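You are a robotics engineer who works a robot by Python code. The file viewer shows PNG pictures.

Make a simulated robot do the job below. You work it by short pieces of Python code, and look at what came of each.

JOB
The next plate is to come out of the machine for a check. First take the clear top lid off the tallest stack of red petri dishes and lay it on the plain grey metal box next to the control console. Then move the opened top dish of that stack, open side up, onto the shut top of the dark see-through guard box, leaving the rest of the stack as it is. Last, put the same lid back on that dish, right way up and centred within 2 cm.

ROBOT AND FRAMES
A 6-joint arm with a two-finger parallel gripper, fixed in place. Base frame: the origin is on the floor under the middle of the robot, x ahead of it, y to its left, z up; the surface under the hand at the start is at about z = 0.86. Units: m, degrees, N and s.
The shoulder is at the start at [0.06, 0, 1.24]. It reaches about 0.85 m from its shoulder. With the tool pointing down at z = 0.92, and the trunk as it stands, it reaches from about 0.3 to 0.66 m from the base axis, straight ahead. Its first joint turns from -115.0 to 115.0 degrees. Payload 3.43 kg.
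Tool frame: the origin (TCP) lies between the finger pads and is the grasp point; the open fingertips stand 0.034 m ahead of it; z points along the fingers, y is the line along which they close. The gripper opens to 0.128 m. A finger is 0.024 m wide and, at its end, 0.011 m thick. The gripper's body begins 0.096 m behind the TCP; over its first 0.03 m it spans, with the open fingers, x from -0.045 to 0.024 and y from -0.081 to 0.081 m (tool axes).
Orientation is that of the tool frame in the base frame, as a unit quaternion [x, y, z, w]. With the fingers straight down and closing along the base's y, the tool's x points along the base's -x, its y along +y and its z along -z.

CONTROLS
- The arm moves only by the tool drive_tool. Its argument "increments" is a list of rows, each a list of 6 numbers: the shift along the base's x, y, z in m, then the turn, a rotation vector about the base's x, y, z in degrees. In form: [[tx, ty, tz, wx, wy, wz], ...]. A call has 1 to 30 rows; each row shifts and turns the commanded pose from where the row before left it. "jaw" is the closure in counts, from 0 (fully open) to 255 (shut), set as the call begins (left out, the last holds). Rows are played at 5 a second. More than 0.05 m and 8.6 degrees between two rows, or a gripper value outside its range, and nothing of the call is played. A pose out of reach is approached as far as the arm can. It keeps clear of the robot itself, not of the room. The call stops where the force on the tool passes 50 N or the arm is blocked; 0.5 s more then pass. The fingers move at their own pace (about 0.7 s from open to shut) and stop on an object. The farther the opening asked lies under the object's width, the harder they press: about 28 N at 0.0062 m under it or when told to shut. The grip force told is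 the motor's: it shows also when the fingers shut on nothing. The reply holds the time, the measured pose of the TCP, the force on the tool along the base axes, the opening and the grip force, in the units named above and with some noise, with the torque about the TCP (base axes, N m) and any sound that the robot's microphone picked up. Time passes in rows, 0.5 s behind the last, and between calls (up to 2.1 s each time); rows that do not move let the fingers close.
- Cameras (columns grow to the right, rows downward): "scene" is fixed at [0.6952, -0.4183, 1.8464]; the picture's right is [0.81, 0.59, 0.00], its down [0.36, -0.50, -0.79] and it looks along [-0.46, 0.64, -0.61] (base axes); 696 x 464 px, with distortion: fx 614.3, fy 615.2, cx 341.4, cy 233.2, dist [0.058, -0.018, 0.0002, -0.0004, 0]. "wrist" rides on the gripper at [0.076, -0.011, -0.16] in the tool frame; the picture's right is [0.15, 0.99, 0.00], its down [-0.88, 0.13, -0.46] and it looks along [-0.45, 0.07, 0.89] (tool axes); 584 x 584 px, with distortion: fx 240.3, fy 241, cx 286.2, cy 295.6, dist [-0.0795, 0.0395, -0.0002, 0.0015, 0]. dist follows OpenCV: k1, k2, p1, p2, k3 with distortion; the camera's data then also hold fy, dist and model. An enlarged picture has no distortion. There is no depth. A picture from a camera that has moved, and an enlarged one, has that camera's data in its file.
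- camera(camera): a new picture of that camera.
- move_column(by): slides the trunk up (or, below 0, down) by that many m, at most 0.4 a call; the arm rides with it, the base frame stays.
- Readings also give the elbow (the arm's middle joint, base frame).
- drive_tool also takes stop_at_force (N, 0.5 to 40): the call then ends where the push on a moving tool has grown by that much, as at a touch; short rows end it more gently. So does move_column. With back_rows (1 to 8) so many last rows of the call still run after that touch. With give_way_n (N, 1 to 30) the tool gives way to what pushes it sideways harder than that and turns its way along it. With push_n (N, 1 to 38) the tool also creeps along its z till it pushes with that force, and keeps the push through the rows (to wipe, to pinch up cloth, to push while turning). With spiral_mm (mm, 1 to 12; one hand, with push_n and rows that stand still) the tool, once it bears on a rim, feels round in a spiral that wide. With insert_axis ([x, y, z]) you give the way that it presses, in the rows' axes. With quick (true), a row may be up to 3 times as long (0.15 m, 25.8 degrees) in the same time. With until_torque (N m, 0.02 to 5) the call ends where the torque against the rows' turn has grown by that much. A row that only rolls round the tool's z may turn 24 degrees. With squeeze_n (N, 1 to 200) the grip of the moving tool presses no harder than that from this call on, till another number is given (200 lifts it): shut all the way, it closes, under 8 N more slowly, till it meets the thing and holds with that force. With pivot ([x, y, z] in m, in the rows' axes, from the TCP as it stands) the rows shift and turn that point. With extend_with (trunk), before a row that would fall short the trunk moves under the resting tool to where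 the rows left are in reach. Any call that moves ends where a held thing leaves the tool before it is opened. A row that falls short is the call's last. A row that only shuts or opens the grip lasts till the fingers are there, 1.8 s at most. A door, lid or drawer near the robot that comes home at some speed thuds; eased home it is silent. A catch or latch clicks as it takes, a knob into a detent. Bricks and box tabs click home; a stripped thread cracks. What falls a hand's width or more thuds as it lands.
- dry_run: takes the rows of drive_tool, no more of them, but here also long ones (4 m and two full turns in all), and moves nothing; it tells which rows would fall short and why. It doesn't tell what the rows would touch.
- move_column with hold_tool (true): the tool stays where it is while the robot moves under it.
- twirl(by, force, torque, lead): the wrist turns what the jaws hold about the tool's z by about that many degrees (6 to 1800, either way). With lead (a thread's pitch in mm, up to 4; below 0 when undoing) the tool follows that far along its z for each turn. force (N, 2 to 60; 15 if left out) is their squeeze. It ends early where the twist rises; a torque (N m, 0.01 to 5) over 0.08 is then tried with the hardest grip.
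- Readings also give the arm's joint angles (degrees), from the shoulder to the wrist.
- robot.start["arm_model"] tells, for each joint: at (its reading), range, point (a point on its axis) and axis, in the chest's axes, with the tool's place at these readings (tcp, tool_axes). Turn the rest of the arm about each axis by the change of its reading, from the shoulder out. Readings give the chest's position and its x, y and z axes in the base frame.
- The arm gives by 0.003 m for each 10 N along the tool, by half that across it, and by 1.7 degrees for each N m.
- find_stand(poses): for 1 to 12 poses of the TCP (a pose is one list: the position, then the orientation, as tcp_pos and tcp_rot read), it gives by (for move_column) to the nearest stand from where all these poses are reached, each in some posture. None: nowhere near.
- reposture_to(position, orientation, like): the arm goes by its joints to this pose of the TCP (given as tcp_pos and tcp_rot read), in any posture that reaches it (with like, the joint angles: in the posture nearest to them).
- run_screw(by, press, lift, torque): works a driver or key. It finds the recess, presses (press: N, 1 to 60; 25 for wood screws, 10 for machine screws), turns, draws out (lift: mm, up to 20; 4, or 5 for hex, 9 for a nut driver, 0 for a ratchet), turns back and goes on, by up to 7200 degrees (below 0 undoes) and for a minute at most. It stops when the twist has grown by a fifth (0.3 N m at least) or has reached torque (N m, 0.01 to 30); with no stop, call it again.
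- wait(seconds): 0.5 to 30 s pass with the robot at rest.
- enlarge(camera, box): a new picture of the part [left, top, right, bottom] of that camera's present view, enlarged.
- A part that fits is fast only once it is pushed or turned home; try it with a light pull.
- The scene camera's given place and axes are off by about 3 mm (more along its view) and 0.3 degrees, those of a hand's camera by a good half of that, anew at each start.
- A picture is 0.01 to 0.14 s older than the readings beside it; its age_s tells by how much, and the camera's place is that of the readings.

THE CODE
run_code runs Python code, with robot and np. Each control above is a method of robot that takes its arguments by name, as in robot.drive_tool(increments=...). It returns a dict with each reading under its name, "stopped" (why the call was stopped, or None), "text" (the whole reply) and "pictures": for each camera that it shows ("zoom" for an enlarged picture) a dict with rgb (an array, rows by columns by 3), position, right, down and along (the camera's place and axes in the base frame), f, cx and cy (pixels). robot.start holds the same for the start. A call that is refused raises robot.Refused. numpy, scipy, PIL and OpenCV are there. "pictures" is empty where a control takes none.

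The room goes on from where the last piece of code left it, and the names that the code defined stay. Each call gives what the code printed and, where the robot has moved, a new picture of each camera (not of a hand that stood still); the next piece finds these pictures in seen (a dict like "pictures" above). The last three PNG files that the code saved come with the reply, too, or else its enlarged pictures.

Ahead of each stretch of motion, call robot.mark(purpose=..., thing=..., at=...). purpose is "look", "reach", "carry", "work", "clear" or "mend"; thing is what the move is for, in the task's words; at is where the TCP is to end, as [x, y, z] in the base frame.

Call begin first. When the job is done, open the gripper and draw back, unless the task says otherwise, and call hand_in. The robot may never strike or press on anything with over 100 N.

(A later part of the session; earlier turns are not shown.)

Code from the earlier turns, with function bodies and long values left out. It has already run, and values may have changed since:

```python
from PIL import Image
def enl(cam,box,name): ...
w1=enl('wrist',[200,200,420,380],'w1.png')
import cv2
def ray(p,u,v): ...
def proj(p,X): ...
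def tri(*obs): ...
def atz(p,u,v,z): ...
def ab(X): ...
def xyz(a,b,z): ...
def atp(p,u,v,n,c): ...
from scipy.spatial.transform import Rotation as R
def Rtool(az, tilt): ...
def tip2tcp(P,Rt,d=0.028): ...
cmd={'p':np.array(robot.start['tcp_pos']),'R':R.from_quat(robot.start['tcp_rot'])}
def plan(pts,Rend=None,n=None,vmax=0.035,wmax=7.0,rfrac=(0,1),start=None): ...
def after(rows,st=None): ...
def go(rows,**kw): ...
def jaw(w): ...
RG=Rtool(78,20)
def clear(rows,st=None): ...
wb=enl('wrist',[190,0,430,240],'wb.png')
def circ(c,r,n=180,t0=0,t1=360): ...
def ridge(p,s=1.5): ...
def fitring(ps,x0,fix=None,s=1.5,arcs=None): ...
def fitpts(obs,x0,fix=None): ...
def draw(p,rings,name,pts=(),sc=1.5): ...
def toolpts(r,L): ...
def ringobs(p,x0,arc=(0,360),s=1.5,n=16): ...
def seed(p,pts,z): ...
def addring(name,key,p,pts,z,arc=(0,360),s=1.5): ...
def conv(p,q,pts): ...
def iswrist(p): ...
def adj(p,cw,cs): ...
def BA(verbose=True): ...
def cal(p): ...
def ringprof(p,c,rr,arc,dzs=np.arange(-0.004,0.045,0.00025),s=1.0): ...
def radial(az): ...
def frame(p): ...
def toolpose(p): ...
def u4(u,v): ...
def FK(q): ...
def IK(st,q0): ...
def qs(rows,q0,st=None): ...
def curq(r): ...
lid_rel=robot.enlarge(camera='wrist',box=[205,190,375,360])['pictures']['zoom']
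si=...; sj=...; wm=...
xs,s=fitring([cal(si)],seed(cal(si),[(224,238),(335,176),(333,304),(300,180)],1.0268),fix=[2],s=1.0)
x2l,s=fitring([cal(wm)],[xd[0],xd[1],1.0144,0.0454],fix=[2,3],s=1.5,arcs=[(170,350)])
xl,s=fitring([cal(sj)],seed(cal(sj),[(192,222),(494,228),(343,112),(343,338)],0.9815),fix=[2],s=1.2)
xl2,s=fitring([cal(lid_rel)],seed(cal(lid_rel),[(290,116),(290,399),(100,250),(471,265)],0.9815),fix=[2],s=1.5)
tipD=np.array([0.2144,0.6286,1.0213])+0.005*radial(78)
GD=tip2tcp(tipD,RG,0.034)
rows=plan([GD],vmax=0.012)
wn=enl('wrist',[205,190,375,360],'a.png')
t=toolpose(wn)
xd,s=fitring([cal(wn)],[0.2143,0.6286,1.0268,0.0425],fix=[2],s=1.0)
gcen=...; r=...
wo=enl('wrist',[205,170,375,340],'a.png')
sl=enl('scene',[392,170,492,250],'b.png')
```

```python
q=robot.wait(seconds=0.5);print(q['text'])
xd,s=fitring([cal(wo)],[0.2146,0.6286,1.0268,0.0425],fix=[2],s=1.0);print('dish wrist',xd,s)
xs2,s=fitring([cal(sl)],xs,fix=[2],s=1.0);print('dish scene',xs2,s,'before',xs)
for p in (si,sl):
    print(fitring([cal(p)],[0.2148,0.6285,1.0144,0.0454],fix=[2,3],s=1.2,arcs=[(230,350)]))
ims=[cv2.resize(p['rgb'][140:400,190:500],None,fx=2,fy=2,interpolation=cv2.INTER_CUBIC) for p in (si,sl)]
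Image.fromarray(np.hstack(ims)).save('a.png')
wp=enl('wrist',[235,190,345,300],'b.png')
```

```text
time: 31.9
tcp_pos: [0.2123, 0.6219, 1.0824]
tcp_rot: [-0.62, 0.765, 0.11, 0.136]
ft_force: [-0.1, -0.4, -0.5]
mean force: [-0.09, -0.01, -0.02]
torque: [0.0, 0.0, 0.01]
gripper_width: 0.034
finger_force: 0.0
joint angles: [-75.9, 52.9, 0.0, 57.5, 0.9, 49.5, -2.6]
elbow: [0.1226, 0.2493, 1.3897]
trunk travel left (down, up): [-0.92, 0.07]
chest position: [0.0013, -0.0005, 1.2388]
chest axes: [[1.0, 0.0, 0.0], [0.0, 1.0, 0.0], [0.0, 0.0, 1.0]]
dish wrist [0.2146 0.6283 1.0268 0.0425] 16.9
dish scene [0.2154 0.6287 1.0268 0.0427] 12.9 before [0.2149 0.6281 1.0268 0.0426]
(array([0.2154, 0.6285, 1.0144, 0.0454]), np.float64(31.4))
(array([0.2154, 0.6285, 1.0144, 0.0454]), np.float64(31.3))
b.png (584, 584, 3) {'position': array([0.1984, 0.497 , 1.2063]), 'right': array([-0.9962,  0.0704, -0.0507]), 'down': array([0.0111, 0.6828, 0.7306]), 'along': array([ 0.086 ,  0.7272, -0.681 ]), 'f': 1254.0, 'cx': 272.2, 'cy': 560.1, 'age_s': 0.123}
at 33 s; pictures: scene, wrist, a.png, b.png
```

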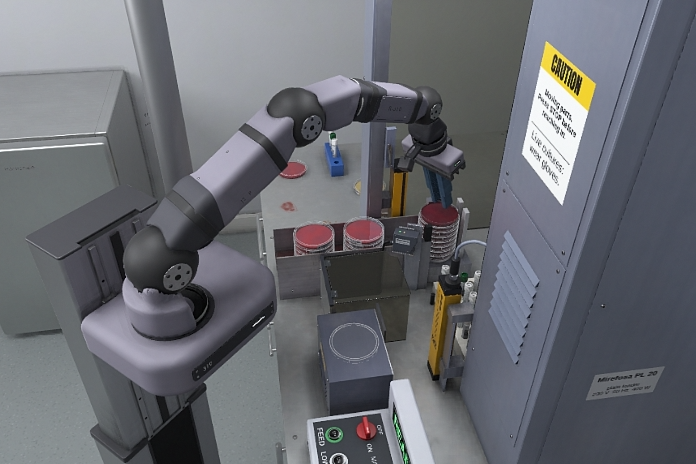

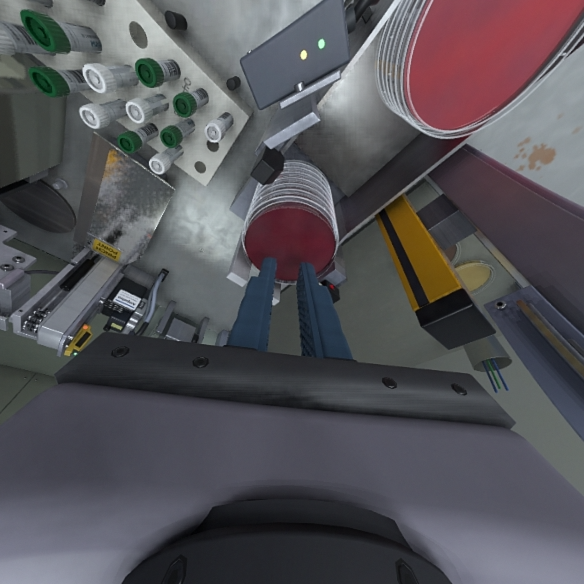

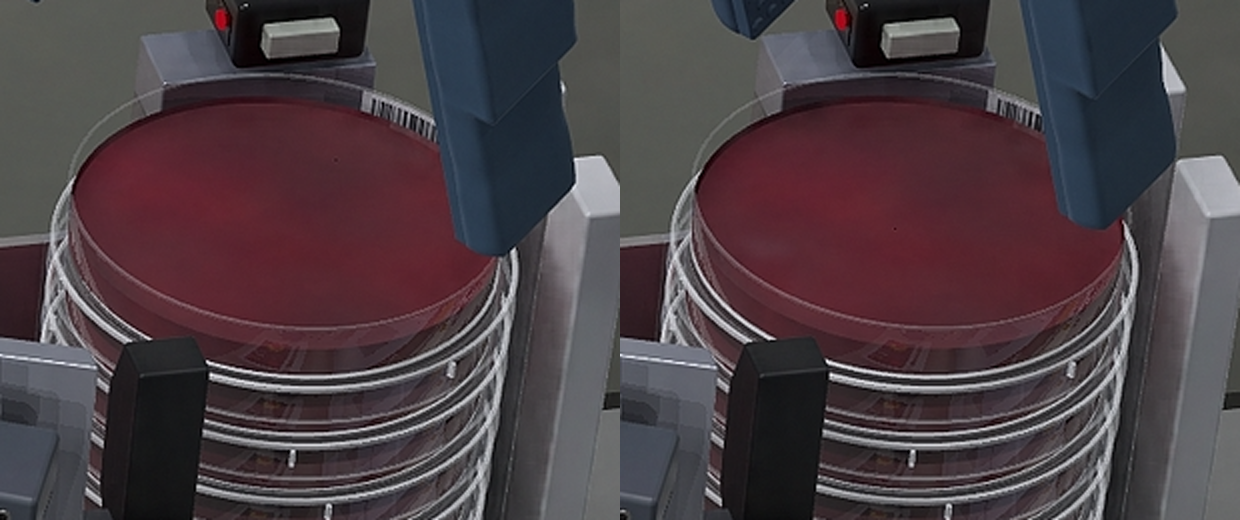

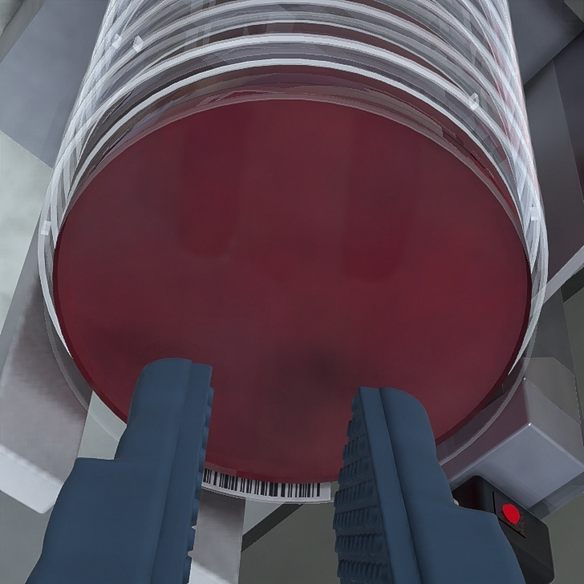

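```python
GD2=np.array([0.2133,0.6222,1.0526])
robot.mark(purpose='mend',thing='opened top dish of the tallest stack',at=GD2.round(4).tolist())
r=go([[0]*6],jaw=jaw(0.101))
if r['gripper_width']>0.099:
    r=go(plan([GD2],vmax=0.010),stop_at_force=4)
    wq=enl('wrist',[205,190,375,360],'a.png')
    sm=enl('scene',[392,170,492,250],'b.png')
    t=toolpose(wq);print(toolpts(t,[[0.012,0.043,0.034],[0.012,-0.043,0.034]]).round(4))
    xd,s=fitring([cal(wq)],[0.2146,0.6283,1.0268,0.0425],fix=[2],s=1.0);print('dish wrist',xd,s,R.from_quat(t['tcp_rot']).inv().apply(xd[:3]-t['tcp_pos']).round(4))
```

```text
time: 34.1
tcp_pos: [0.2123, 0.6219, 1.0824]
tcp_rot: [-0.62, 0.765, 0.11, 0.136]
ft_force: [-0.5, 0.3, -0.1]
mean force: [-0.26, 0.17, 0.05]
torque: [0.03, 0.01, 0.02]
gripper_width: 0.1014
finger_force: 0.0
joint angles: [-75.9, 52.9, 0.0, 57.5, 0.9, 49.5, -2.6]
elbow: [0.1226, 0.2493, 1.3897]
joints allow a turn about the tool's z of: [170.0, -170.0]
trunk travel left (down, up): [-0.92, 0.07]
chest position: [0.0013, -0.0005, 1.2388]
chest axes: [[1.0, 0.0, 0.0], [0.0, 1.0, 0.0], [0.0, 0.0, 1.0]]
cmd [0.213  0.6221 1.0812] err mm [-0.7 -0.2  1.2] rot err [ 0.14 -0.05  0.04]
time: 35.8
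tcp_pos: [0.2125, 0.6218, 1.052]
tcp_rot: [-0.621, 0.764, 0.11, 0.136]
ft_force: [0.4, 0.2, -0.2]
torque: [0.02, -0.02, -0.02]
gripper_width: 0.1014
finger_force: 0.0
joint angles: [-75.9, 55.0, 0.0, 59.1, 1.0, 45.8, -2.7]
elbow: [0.1265, 0.2551, 1.379]
joints allow a turn about the tool's z of: [170.0, -170.0]
trunk travel left (down, up): [-0.92, 0.07]
chest position: [0.0013, -0.0006, 1.2388]
chest axes: [[1.0, 0.0, 0.0], [0.0, 1.0, 0.0001], [0.0, -0.0001, 1.0]]
cmd [0.2133 0.6222 1.0526] err mm [-0.8 -0.4 -0.6] rot err [ 0.14 -0.08  0.2 ]
a.png (584, 584, 3) {'position': array([0.1977, 0.4963, 1.1764]), 'right': array([-0.9962,  0.0705, -0.051 ]), 'down': array([0.0109, 0.6832, 0.7301]), 'along': array([ 0.0863,  0.7268, -0.6815]), 'f': 807.6, 'cx': 279.4, 'cy': 363.2, 'age_s': 0.114}
b.png (460, 696, 3) {'position': array([ 0.6952, -0.4183,  1.8464]), 'right': array([0.8108, 0.5853, 0.    ]), 'down': array([ 0.3576, -0.4954, -0.7916]), 'along': array([-0.4634,  0.6418, -0.611 ]), 'f': 3536.8, 'cx': -229.7, 'cy': 363.0, 'age_s': 0.131}
[[0.1712 0.6315 1.0162]
 [0.2554 0.6137 1.0162]]
dish wrist [0.2148 0.6315 1.0268 0.0367] 6.0 [-0.0001  0.0004  0.0272]
at 36 s; pictures: scene, wrist, a.png, b.png
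```

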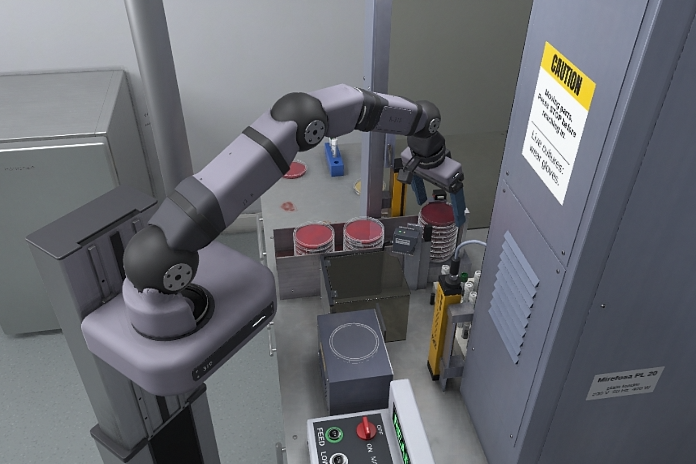

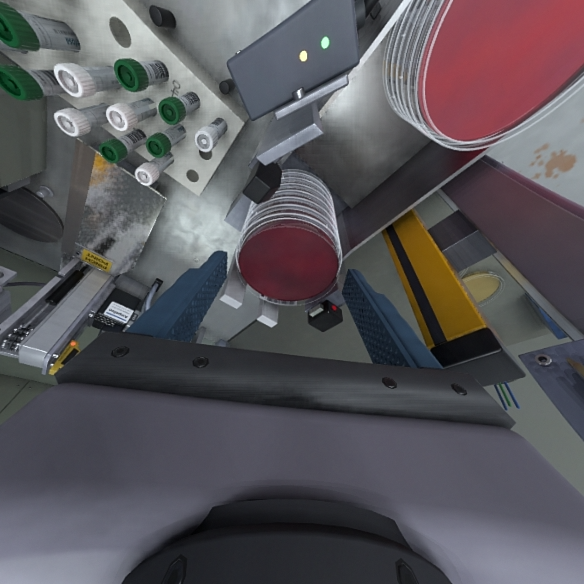

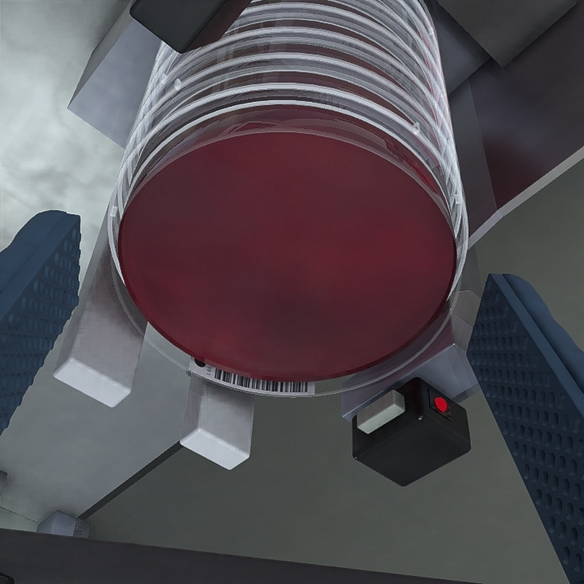

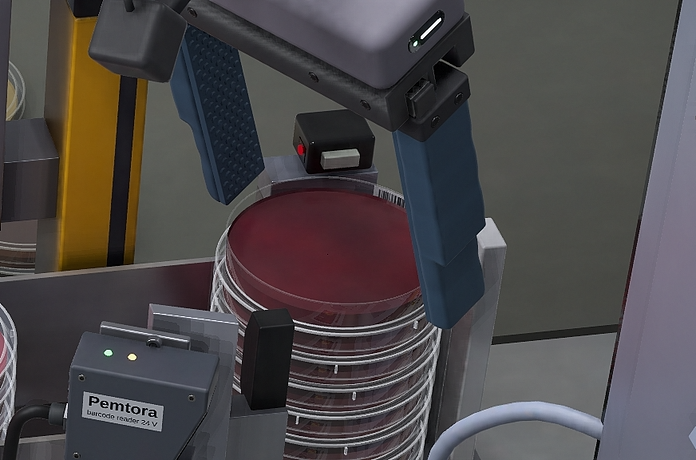

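```python
r=go([[0]*6],jaw=255,squeeze_n=12)
q=robot.wait(seconds=0.6);print(q['gripper_width'],q['finger_force'],q['mean force'])
wr=enl('wrist',[205,190,375,360],'a.png')
sn=enl('scene',[392,170,492,250],'b.png')
```

```text
time: 37.0
tcp_pos: [0.2125, 0.6218, 1.0518]
tcp_rot: [-0.62, 0.765, 0.11, 0.136]
ft_force: [0.5, 0.0, -0.2]
mean force: [0.11, 0.05, -0.13]
torque: [-0.01, -0.01, 0.01]
gripper_width: 0.0852
finger_force: 10.0
joint angles: [-75.9, 55.0, 0.0, 59.1, 1.0, 45.8, -2.7]
elbow: [0.1265, 0.2551, 1.379]
joints allow a turn about the tool's z of: [170.0, -170.0]
trunk travel left (down, up): [-0.92, 0.07]
chest position: [0.0013, -0.0005, 1.2388]
chest axes: [[1.0, 0.0, 0.0], [0.0, 1.0, 0.0], [0.0, 0.0, 1.0]]
cmd [0.2133 0.6222 1.0526] err mm [-0.8 -0.4 -0.8] rot err [ 0.14 -0.05  0.04]
0.0851 10.7 [0.11, 0.01, 0.18]
a.png (584, 584, 3) {'position': array([0.1977, 0.4963, 1.1762]), 'right': array([-0.9962,  0.0705, -0.0509]), 'down': array([0.011 , 0.6834, 0.7299]), 'along': array([ 0.0862,  0.7266, -0.6817]), 'f': 807.6, 'cx': 279.4, 'cy': 363.2, 'age_s': 0.123}
b.png (460, 696, 3) {'position': array([ 0.6952, -0.4183,  1.8464]), 'right': array([0.8108, 0.5853, 0.    ]), 'down': array([ 0.3576, -0.4954, -0.7916]), 'along': array([-0.4634,  0.6418, -0.611 ]), 'f': 3536.8, 'cx': -229.7, 'cy': 363.0, 'age_s': 0.107}
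at 38 s; pictures: scene, wrist, a.png, b.png
```

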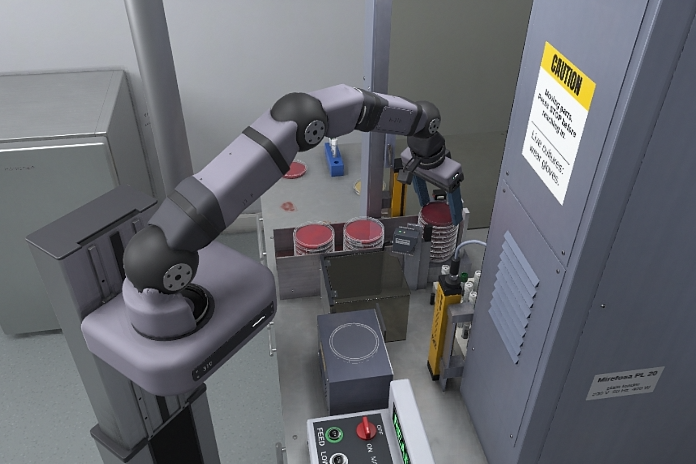

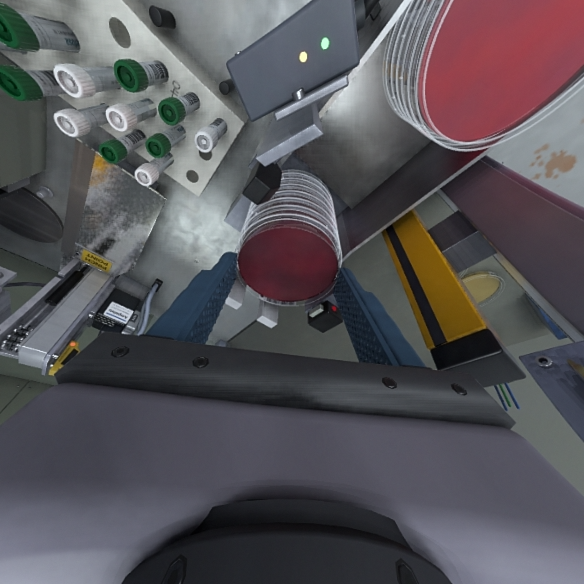

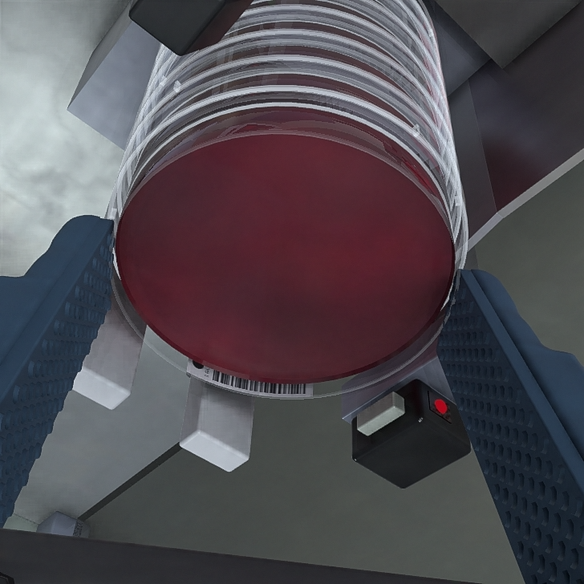

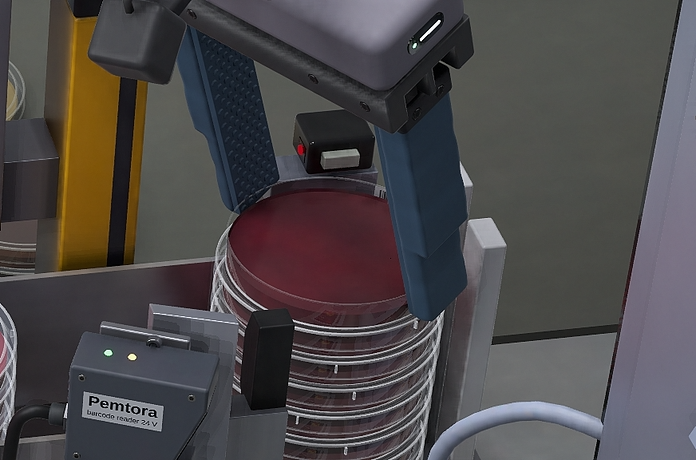

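```python
GT=GD2+(gcen-np.array([0.2144,0.6286,1.0140]))
robot.mark(purpose='carry',thing='opened top dish to the top of the guard box',at=GT.round(4).tolist())
r=go([[0,0,d,0,0,0] for d in (0.001,0.002,0.003,0.003,0.002)])
ws=enl('wrist',[205,190,375,360],'a.png')
so=enl('scene',[392,170,492,250],'b.png')
```

```text
time: 38.8
tcp_pos: [0.2123, 0.6221, 1.0658]
tcp_rot: [-0.62, 0.765, 0.11, 0.136]
ft_force: [-0.4, -0.4, -0.3]
torque: [0.01, -0.01, 0.03]
gripper_width: 0.0851
finger_force: 11.4
joint angles: [-75.9, 54.1, 0.0, 58.6, 1.0, 47.3, -2.7]
elbow: [0.1225, 0.2524, 1.3845]
joints allow a turn about the tool's z of: [170.0, -170.0]
trunk travel left (down, up): [-0.92, 0.07]
chest position: [0.0013, -0.0005, 1.2388]
chest axes: [[1.0, 0.0, 0.0], [0.0, 1.0, 0.0], [0.0, 0.0, 1.0]]
cmd [0.2133 0.6222 1.0636] err mm [-1.  -0.1  2.2] rot err [ 0.14 -0.05  0.04]
a.png (584, 584, 3) {'position': array([0.1982, 0.4979, 1.1889]), 'right': array([-0.9962,  0.0703, -0.0514]), 'down': array([0.0105, 0.6829, 0.7305]), 'along': array([ 0.0864,  0.7272, -0.681 ]), 'f': 807.6, 'cx': 279.4, 'cy': 363.2, 'age_s': 0.112}
b.png (460, 696, 3) {'position': array([ 0.6952, -0.4183,  1.8464]), 'right': array([0.8108, 0.5853, 0.    ]), 'down': array([ 0.3576, -0.4954, -0.7916]), 'along': array([-0.4634,  0.6418, -0.611 ]), 'f': 3536.8, 'cx': -229.7, 'cy': 363.0, 'age_s': 0.129}
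at 39 s; pictures: scene, wrist, a.png, b.png
```

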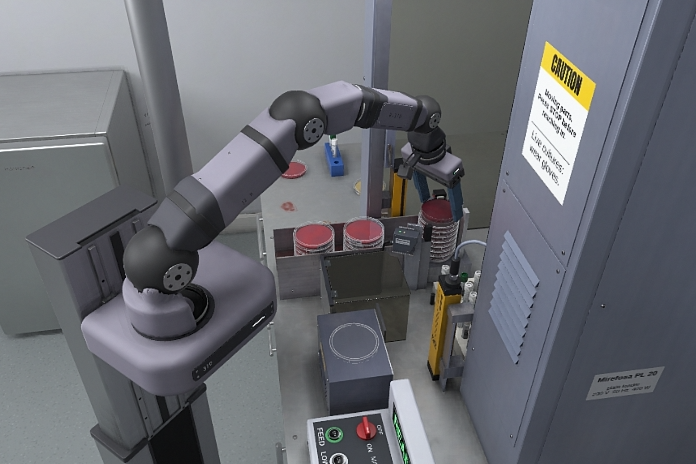

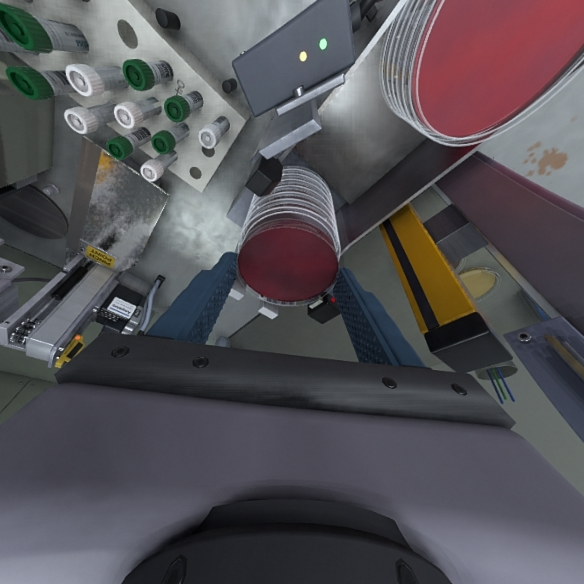

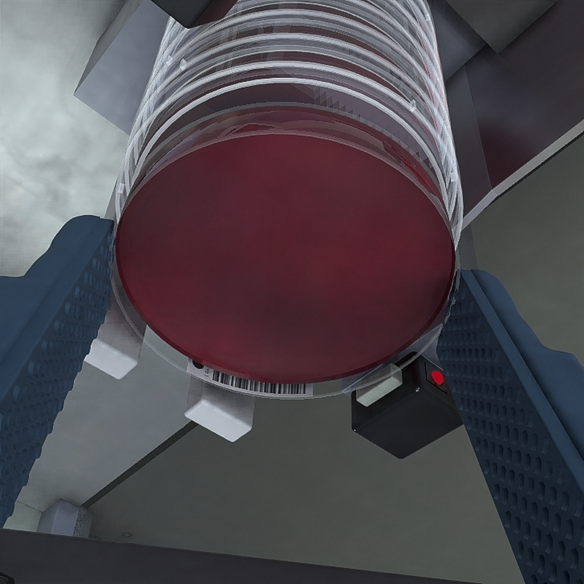

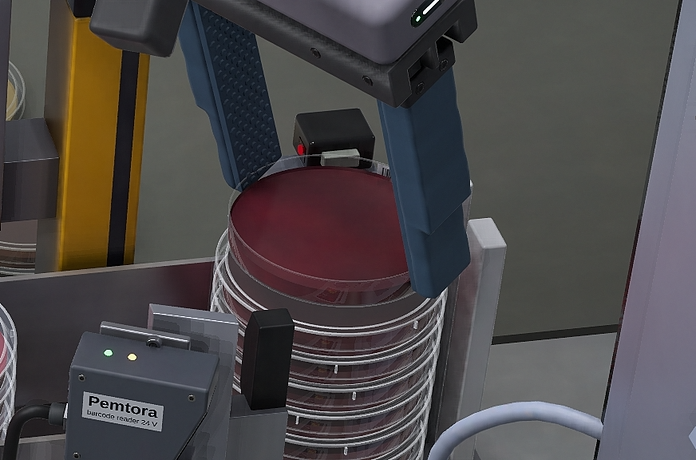

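```python
rowsE=plan([GD2+[0,0,0.04],GD2+[0,0,0.072]-0.03*radial(78),GD2+[0,0,0.08]-0.12*radial(78),[GT[0]+0.004,GT[1]+0.03,1.115],GT+[0,0.002,0.05],GT+[0,0,0.014]],vmax=0.026)
d=robot.dry_run(increments=rowsE.tolist())['text'];print(len(rowsE),d,min(clear(rowsE)))
print(np.array([after(rowsE[:i])['p'] for i in range(1,len(rowsE)+1)]).round(3))
if d.startswith('every'):
    r=go(rowsE)
    wt=enl('wrist',[150,110,430,390],'a.png')
    sp=enl('scene',[305,215,435,315],'b.png')
```

```text
20 every row is in reach 0.014
[[0.213 0.622 1.07 ]
 [0.213 0.622 1.079]
 [0.213 0.622 1.091]
 [0.212 0.618 1.104]
 [0.21  0.605 1.118]
 [0.206 0.588 1.126]
 [0.201 0.569 1.129]
 [0.196 0.546 1.131]
 [0.19  0.522 1.132]
 [0.188 0.497 1.132]
 [0.187 0.472 1.13 ]
 [0.186 0.447 1.126]
 [0.185 0.425 1.12 ]
 [0.184 0.408 1.113]
 [0.181 0.393 1.099]
 [0.18  0.384 1.083]
 [0.18  0.382 1.069]
 [0.18  0.381 1.057]
 [0.18  0.381 1.048]
 [0.18  0.381 1.042]]
time: 43.3
tcp_pos: [0.1801, 0.3793, 1.0424]
tcp_rot: [-0.621, 0.764, 0.11, 0.136]
ft_force: [-0.6, -0.7, -1.1]
torque: [0.0, 0.01, 0.03]
gripper_width: 0.0851
finger_force: 11.5
joint angles: [-71.1, 16.7, 0.0, 130.5, 10.5, 13.0, -16.8]
elbow: [0.0979, 0.1119, 1.5146]
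joints allow a turn about the tool's z of: [190.0, -160.0]
trunk travel left (down, up): [-0.92, 0.07]
chest position: [0.0013, -0.0006, 1.2388]
chest axes: [[1.0, 0.0, 0.0], [0.0, 1.0, 0.0001], [0.0, -0.0001, 1.0]]
cmd [0.1799 0.3811 1.0418] err mm [ 0.2 -1.8  0.6] rot err [ 0.14 -0.08  0.2 ]
a.png (584, 584, 3) {'position': array([0.1635, 0.2553, 1.1665]), 'right': array([-0.9963,  0.069 , -0.0511]), 'down': array([0.0099, 0.6831, 0.7303]), 'along': array([ 0.0853,  0.7271, -0.6813]), 'f': 481.4, 'cx': 285.2, 'cy': 387.8, 'age_s': 0.111}
b.png (460, 696, 3) {'position': array([ 0.6952, -0.4183,  1.8464]), 'right': array([0.8108, 0.5853, 0.    ]), 'down': array([ 0.3576, -0.4954, -0.7916]), 'along': array([-0.4634,  0.6418, -0.611 ]), 'f': 2832.3, 'cx': 216.3, 'cy': 83.6, 'age_s': 0.128}
at 43 s; pictures: scene, wrist, a.png, b.png
```

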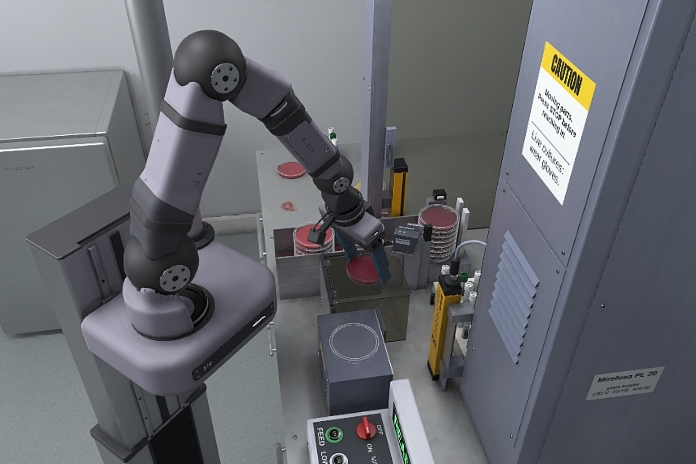

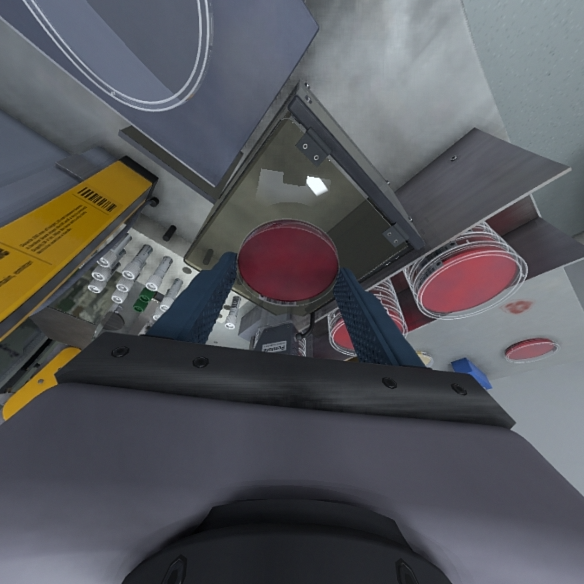

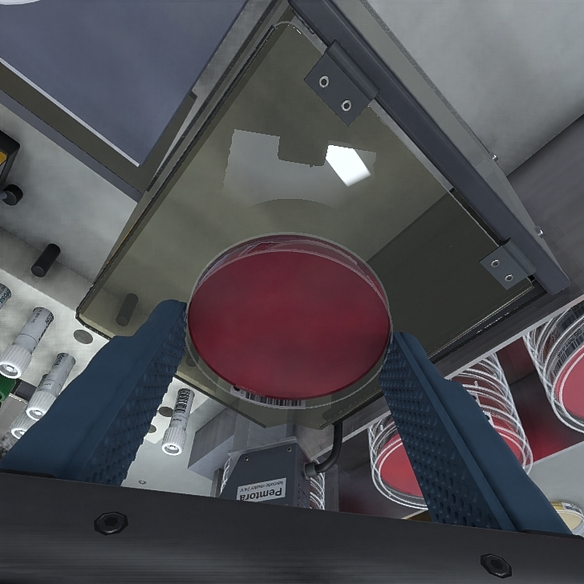

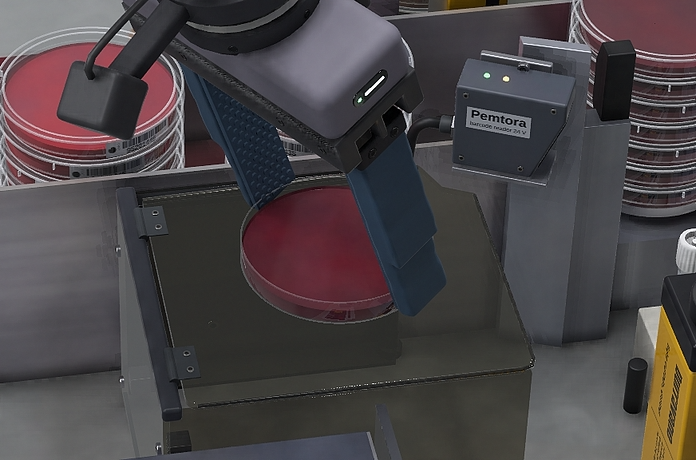

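```python
for a_,b_ in [((324,81),(190,368)),((346,105),(187,355)),((495,263),(158,225)),((509,277),(155,213)),((77,314),(534,366))]:
    X,e=tri((cal(wt),*a_),(cal(sp),*b_));print(ab(X),e)
pE=cmd['p'].copy()
rows=[[0,0,-d,0,0,0] for d in (0.003,0.0035,0.0025,0.0015,0.001,0.001,0.001,0.001,0.001,0.001,0.001)]
r=go(rows,stop_at_force=2.0)
wu=enl('wrist',[205,190,375,360],'a.png')
sq=enl('scene',[320,235,410,305],'b.png')
```

```text
[ 0.3282 -0.0964  0.9907] [0.0004, 0.0004]
[ 0.3286 -0.1071  0.9884] [0.0003, 0.0003]
[ 0.3288 -0.1966  0.9872] [0.0002, 0.0002]
[ 0.3294 -0.2105  0.9826] [0.0002, 0.0002]
[ 0.4772 -0.0764  0.9888] [0.0003, 0.0003]
time: 45.1
tcp_pos: [0.1792, 0.3809, 1.0316]
tcp_rot: [-0.621, 0.764, 0.11, 0.136]
ft_force: [0.4, 0.6, 0.3]
torque: [-0.01, 0.01, 0.0]
gripper_width: 0.0851
finger_force: 11.4
joint angles: [-71.1, 18.6, 0.0, 130.5, 12.4, 11.2, -18.8]
elbow: [0.0988, 0.1221, 1.5092]
joints allow a turn about the tool's z of: [190.0, -150.0]
trunk travel left (down, up): [-0.92, 0.07]
chest position: [0.0013, -0.0005, 1.2388]
chest axes: [[1.0, 0.0, 0.0], [0.0, 1.0, 0.0], [0.0, 0.0, 1.0]]
stopped in row 7: the force on the tool changed by as much as was asked; the commanded pose now lies on the row's line, as far along as the tool got
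cmd [0.1799 0.3811 1.0243] err mm [-0.7 -0.2  7.3] rot err [ 0.14 -0.08  0.2 ]
STOPPED stopped in row 7: the force on the tool changed by as much as was asked; the commanded pose now lies on the row's line, as far along as the tool got
a.png (584, 584, 3) {'position': array([0.165 , 0.255 , 1.1564]), 'right': array([-0.9961,  0.071 , -0.0511]), 'down': array([0.0111, 0.6826, 0.7307]), 'along': array([ 0.0867,  0.7274, -0.6807]), 'f': 807.6, 'cx': 279.4, 'cy': 363.2, 'age_s': 0.11}
b.png (460, 696, 3) {'position': array([ 0.6952, -0.4183,  1.8464]), 'right': array([0.8108, 0.5853, 0.    ]), 'down': array([ 0.3576, -0.4954, -0.7916]), 'along': array([-0.4634,  0.6418, -0.611 ]), 'f': 4043.8, 'cx': 192.7, 'cy': -11.8, 'age_s': 0.127}
at 45 s; pictures: scene, wrist, a.png, b.png
```

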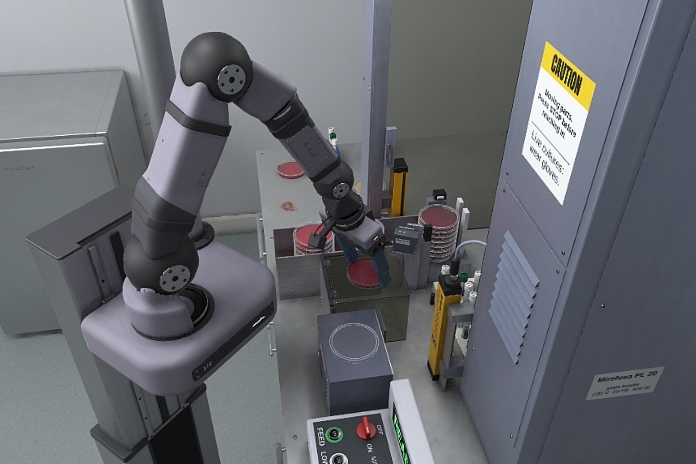

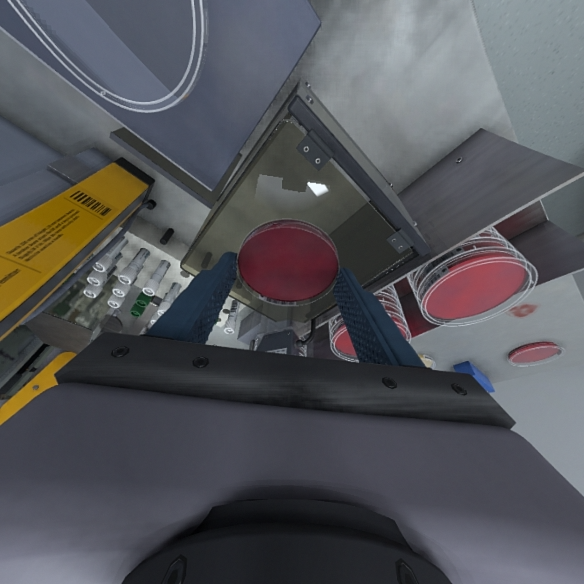

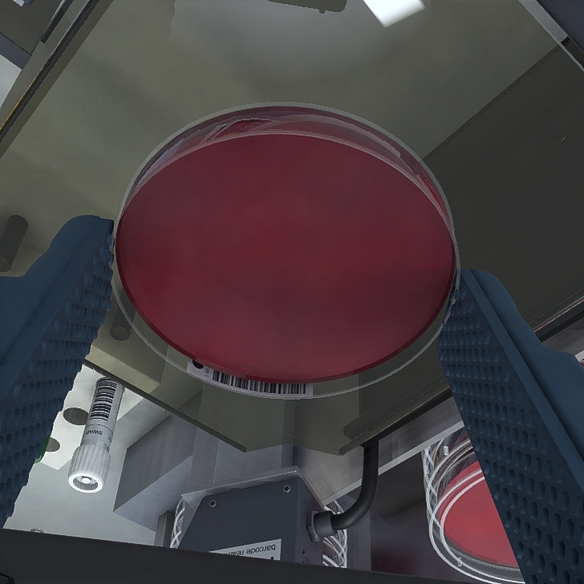

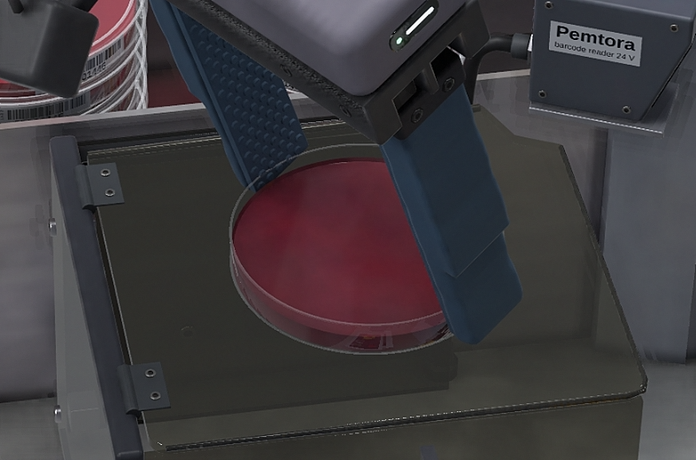

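```python
q=robot.wait(seconds=1.0);print(q['text'])
xa,s=fitring([cal(sq)],seed(cal(sq),[(230,232),(345,144),(345,322),(280,304)],1.0035),fix=[2],s=1.0);print(xa,s)
xb,s=fitring([cal(wu)],seed(cal(wu),[(290,133),(290,397),(112,270),(459,270)],1.0035),fix=[2],s=1.0);print(xb,s)
```

```text
time: 46.1
tcp_pos: [0.1792, 0.3809, 1.0316]
tcp_rot: [-0.621, 0.764, 0.11, 0.136]
ft_force: [0.0, 0.3, 0.2]
mean force: [0.1, 0.04, 0.0]
torque: [0.02, 0.0, 0.01]
gripper_width: 0.0851
finger_force: 11.6
joint angles: [-71.1, 18.6, 0.0, 130.5, 12.4, 11.2, -18.8]
elbow: [0.0988, 0.1221, 1.5092]
trunk travel left (down, up): [-0.92, 0.07]
chest position: [0.0013, -0.0005, 1.2388]
chest axes: [[1.0, 0.0, 0.0], [0.0, 1.0, 0.0], [0.0, 0.0, 1.0]]
[0.1821 0.3882 1.0035 0.0428] 10.8
[0.1823 0.3891 1.0035 0.0434] 16.8
at 46 s; pictures: scene, wrist
```

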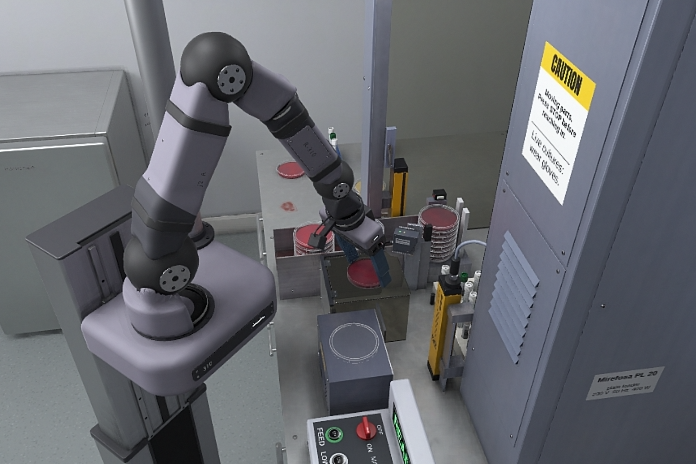

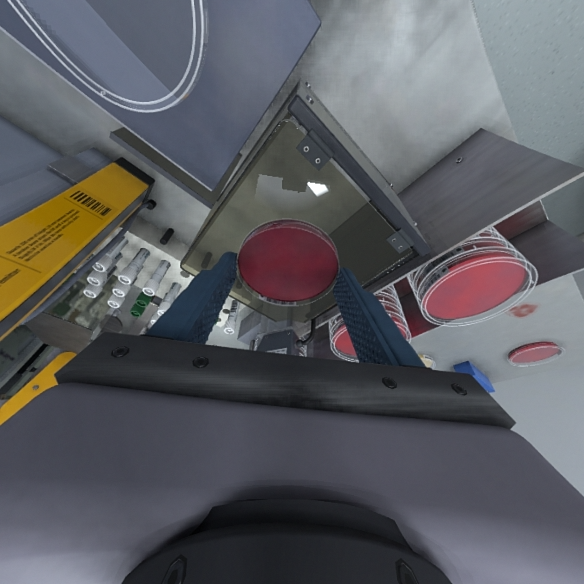

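```python
T={'far1':[(w1,*u4(690,140)),(wb,470,133),(wt,509,277),(sq,105,174)],
   'far2':[(w1,*u4(655,164)),(wb,456,110),(wt,495,263),(sq,110,192)],
   'near1':[(w1,*u4(361,366)),(wt,346,105),(sq,149,373)],
   'near2':[(w1,*u4(328,388)),(wt,324,81),(sq,155,395)],
   'corner':[(wb,32,232),(wt,77,314),(sq,646,390)],
   'notch1':[(wu,247,451),(sq,563,146),(wb,218,411)]}
for n,o in T.items():
    X,e=tri(*[(cal(p),u,v) for p,u,v in o]);print(n,ab(X),e)
for z in (1.002,1.004,1.006,1.008):
    print(z,fitring([cal(sq)],seed(cal(sq),[(230,232),(345,144),(345,322),(280,304)],z),fix=[2],s=1.0),fitring([cal(wu)],seed(cal(wu),[(290,133),(290,397),(112,270),(459,270)],z),fix=[2],s=1.0))
wv=enl('wrist',[275,105,345,175],'a.png')
wv2=enl('wrist',[235,190,345,300],'b.png')
```

```text
far1 [ 0.3276 -0.2     0.9928] [0.0005, 0.0007, 0.0019, 0.0012]
far2 [ 0.3277 -0.1904  0.993 ] [0.0006, 0.0007, 0.0016, 0.001]
near1 [ 0.3275 -0.1051  0.9924] [0.0008, 0.001, 0.0008]
near2 [ 0.3276 -0.0951  0.9924] [0.0009, 0.001, 0.0009]
corner [ 0.4767 -0.0763  0.9893] [0.0002, 0.0004, 0.0006]
notch1 [ 0.4776 -0.1909  0.992 ] [0.0017, 0.0006, 0.0012]
1.002 (array([0.1812, 0.3896, 1.002 , 0.0428]), np.float64(10.8)) (array([0.1824, 0.3904, 1.002 , 0.0439]), np.float64(16.8))
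1.004 (array([0.1824, 0.3877, 1.004 , 0.0427]), np.float64(10.8)) (array([0.1822, 0.3887, 1.004 , 0.0433]), np.float64(16.8))
1.006 (array([0.1836, 0.3858, 1.006 , 0.0426]), np.float64(10.8)) (array([0.182 , 0.3869, 1.006 , 0.0427]), np.float64(16.8))
1.008 (array([0.1848, 0.3839, 1.008 , 0.0425]), np.float64(10.8)) (array([0.1817, 0.3852, 1.008 , 0.0422]), np.float64(16.8))
a.png (584, 584, 3) {'position': array([0.165 , 0.255 , 1.1564]), 'right': array([-0.9961,  0.0711, -0.0511]), 'down': array([0.0112, 0.6827, 0.7306]), 'along': array([ 0.0868,  0.7273, -0.6808]), 'f': 1880.3, 'cx': 101.0, 'cy': 1542.2, 'age_s': 0.106}
b.png (584, 584, 3) {'position': array([0.165 , 0.255 , 1.1564]), 'right': array([-0.9961,  0.0711, -0.0511]), 'down': array([0.0112, 0.6827, 0.7306]), 'along': array([ 0.0868,  0.7273, -0.6808]), 'f': 1254.0, 'cx': 272.2, 'cy': 560.1, 'age_s': 0.106}
at 46 s; pictures: a.png, b.png
```

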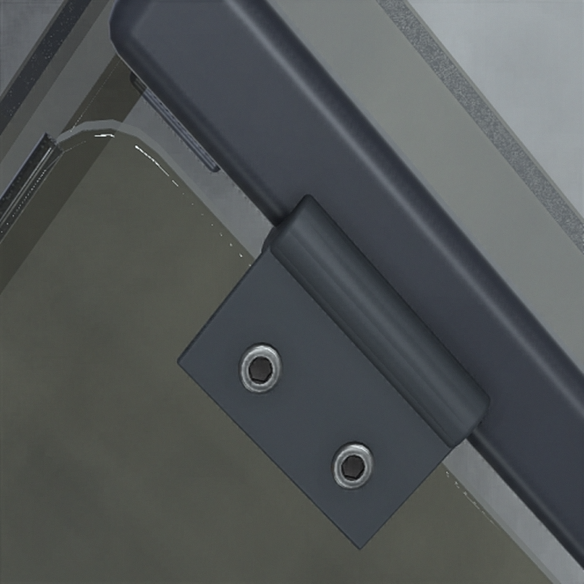

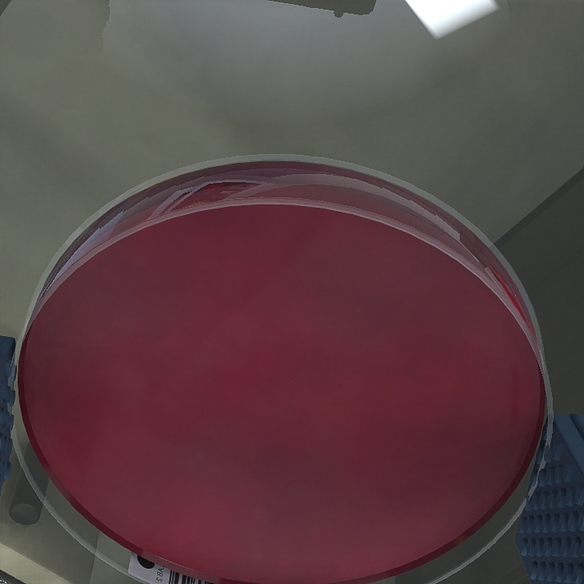

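```python
cmd['p']=np.array([0.1799,0.3811,1.0312]);cmd['R']=RG
r=go([[0,0,-0.001,0,0,0],[0,0,-0.0008,0,0,0],[0]*6,[0]*6,[0]*6])
wu2=robot.enlarge(camera='wrist',box=[205,190,375,360])['pictures']['zoom'];print(wu2['position'])
sq2=enl('scene',[320,235,410,305],'b.png')
```

```text
time: 47.2
tcp_pos: [0.1788, 0.3807, 1.0316]
tcp_rot: [-0.62, 0.764, 0.111, 0.137]
ft_force: [0.0, -0.2, 5.7]
mean force: [-0.03, -0.61, 4.63]
torque: [0.0, 0.0, -0.01]
gripper_width: 0.0851
finger_force: 10.7
joint angles: [-71.1, 18.6, 0.0, 130.7, 12.7, 10.9, -19.0]
elbow: [0.1012, 0.1218, 1.514]
joints allow a turn about the tool's z of: [190.0, -150.0]
trunk travel left (down, up): [-0.92, 0.07]
chest position: [0.0011, -0.0009, 1.2389]
chest axes: [[1.0, 0.0, 0.0002], [0.0, 1.0, 0.0004], [-0.0002, -0.0004, 1.0]]
cmd [0.1799 0.3811 1.0294] err mm [-1.1 -0.4  2.2] rot err [ 0.31 -0.08  0.12]
[0.165  0.2559 1.1553]
b.png (460, 696, 3) {'position': array([ 0.6952, -0.4183,  1.8464]), 'right': array([0.8108, 0.5853, 0.    ]), 'down': array([ 0.3576, -0.4954, -0.7916]), 'along': array([-0.4634,  0.6418, -0.611 ]), 'f': 4043.8, 'cx': 192.7, 'cy': -11.8, 'age_s': 0.129}
at 47 s; pictures: scene, wrist, b.png
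```

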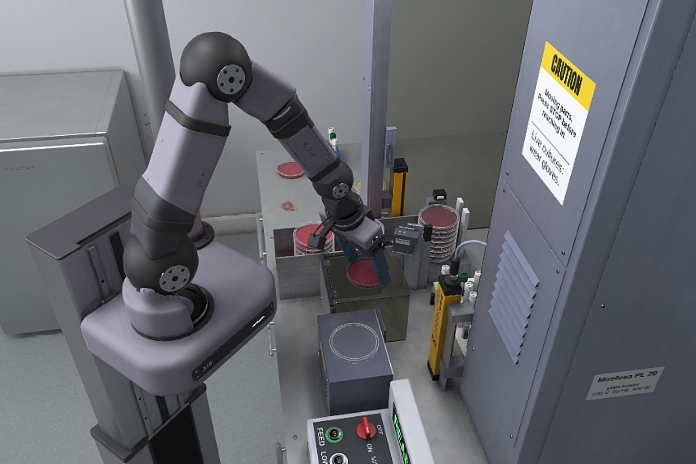

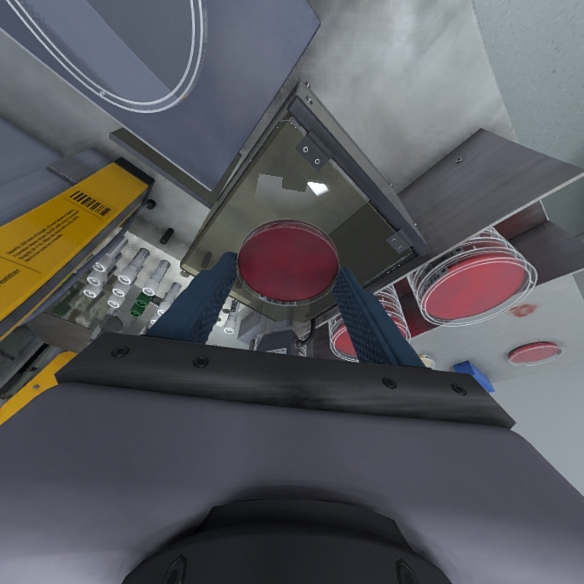

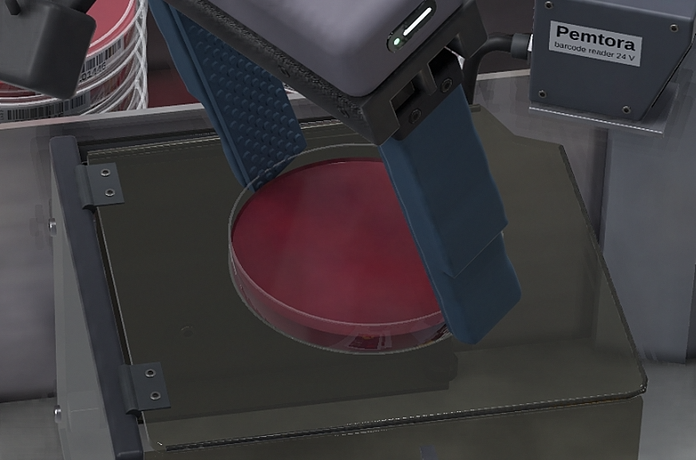

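```python
robot.mark(purpose='clear',thing='opened dish on the guard box',at=(cmd['p']+[0,0,0.045]).round(4).tolist())
r=go([[0,0,0.0015,0,0,0],[0]*6,[0]*6],jaw=jaw(0.106))
dish_rel=robot.enlarge(camera='wrist',box=[205,190,375,360])['pictures']['zoom']
RV=Rtool(70,0)
lidb=np.array([0.2586,0.2301,0.982])
GL=np.array([lidb[0],lidb[1],0.9753+0.034])
p0=cmd['p'].copy()
rowsF=plan([p0+[0,-0.002,0.04],[0.215,0.315,1.092],GL+[-0.003,0.006,0.058],GL+[0,0,0.03]],RV,rfrac=(0.15,0.85),vmax=0.028)
d=robot.dry_run(increments=np.r_[rowsF,[[0,0,-0.031,0,0,0]]].tolist())['text'];print(len(rowsF),d)
print(np.array([after(rowsF[:i])['p'] for i in range(1,len(rowsF)+1)]).round(3));print(qs(rowsF,curq(r)).round(0))
if d.startswith('every') and r['gripper_width']>0.103:
    robot.mark(purpose='reach',thing='clear lid on the grey metal box',at=GL.round(4).tolist())
    r=go(rowsF)
    wx=enl('wrist',[205,170,375,340],'a.png')
    sr=enl('scene',[320,235,410,305],'b.png')
    ss=enl('scene',[310,305,400,380],'c.png')
```

```text
time: 47.9
tcp_pos: [0.1787, 0.3805, 1.0315]
tcp_rot: [-0.62, 0.765, 0.11, 0.136]
ft_force: [0.7, -0.5, 1.1]
mean force: [-0.23, 0.34, 0.41]
torque: [0.0, 0.01, 0.01]
gripper_width: 0.106
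finger_force: 0.1
joint angles: [-71.1, 18.5, 0.0, 130.8, 12.7, 10.9, -19.0]
elbow: [0.1012, 0.1218, 1.514]
joints allow a turn about the tool's z of: [190.0, -150.0]
trunk travel left (down, up): [-0.92, 0.07]
chest position: [0.0012, -0.0006, 1.2388]
chest axes: [[1.0, 0.0, 0.0001], [0.0, 1.0, 0.0001], [-0.0001, -0.0001, 1.0]]
cmd [0.1799 0.3811 1.0309] err mm [-1.2 -0.6  0.6] rot err [ 0.14 -0.05  0.04]
15 every row is in reach
[[0.18  0.381 1.038]
 [0.18  0.381 1.05 ]
 [0.18  0.38  1.063]
 [0.18  0.378 1.073]
 [0.186 0.367 1.081]
 [0.197 0.347 1.088]
 [0.211 0.323 1.092]
 [0.222 0.302 1.091]
 [0.233 0.28  1.088]
 [0.244 0.259 1.082]
 [0.252 0.244 1.075]
 [0.256 0.236 1.067]
 [0.257 0.232 1.057]
 [0.258 0.231 1.046]
 [0.259 0.23  1.039]]
[[-71.  18. 130.  11.  13. -17.]
 [-71.  16. 130.   9.  15. -15.]
 [-71.  13. 130.   8.  17. -14.]
 [-71.  12. 128.   6.  21. -11.]
 [-70.  11. 128.   5.  25. -11.]
 [-67.   9. 128.   5.  30. -12.]
 [-63.   7. 129.   5.  33. -15.]
 [-60.   6. 129.   4.  36. -16.]
 [-57.   6. 129.   3.  39. -18.]
 [-54.   7. 130.   2.  40. -19.]
 [-52.   8. 130.   1.  41. -19.]
 [-51.   9. 130.  -0.  40. -19.]
 [-50.  11. 131.  -0.  38. -20.]
 [-50.  12. 132.  -0.  36. -20.]
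 [-49.  13. 132.  -0.  35. -21.]]
time: 51.4
tcp_pos: [0.2581, 0.2273, 1.0401]
tcp_rot: [-0.575, 0.818, 0.002, 0.002]
ft_force: [-0.2, -0.3, 0.1]
torque: [0.02, 0.0, 0.0]
gripper_width: 0.106
finger_force: 0.1
joint angles: [-49.0, 12.9, 0.0, 132.5, 0.3, 34.2, -21.4]
elbow: [0.1265, 0.0775, 1.5217]
joints allow a turn about the tool's z of: [190.0, -150.0]
trunk travel left (down, up): [-0.92, 0.07]
chest position: [0.0013, -0.0005, 1.2388]
chest axes: [[1.0, 0.0, 0.0], [0.0, 1.0, 0.0], [0.0, 0.0, 1.0]]
cmd [0.2586 0.2301 1.0393] err mm [-0.5 -2.8  0.8] rot err [ 0.32 -0.06  0.21]
a.png (584, 584, 3) {'position': array([0.2431, 0.1533, 1.198 ]), 'right': array([-9.80e-01,  1.99e-01, -6.00e-04]), 'down': array([0.1762, 0.8695, 0.4615]), 'along': array([ 0.0924,  0.4521, -0.8872]), 'f': 803.9, 'cx': 279.5, 'cy': 432.2, 'age_s': 0.112}
b.png (460, 696, 3) {'position': array([ 0.6952, -0.4183,  1.8464]), 'right': array([0.8108, 0.5853, 0.    ]), 'down': array([ 0.3576, -0.4954, -0.7916]), 'along': array([-0.4634,  0.6418, -0.611 ]), 'f': 4043.8, 'cx': 192.7, 'cy': -11.8, 'age_s': 0.129}
c.png (460, 696, 3) {'position': array([ 0.6952, -0.4183,  1.8464]), 'right': array([0.8108, 0.5853, 0.    ]), 'down': array([ 0.3576, -0.4954, -0.7916]), 'along': array([-0.4634,  0.6418, -0.611 ]), 'f': 3793.8, 'cx': 263.9, 'cy': -442.4, 'age_s': 0.129}
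at 51 s; pictures: scene, wrist, a.png, b.png, c.png
```

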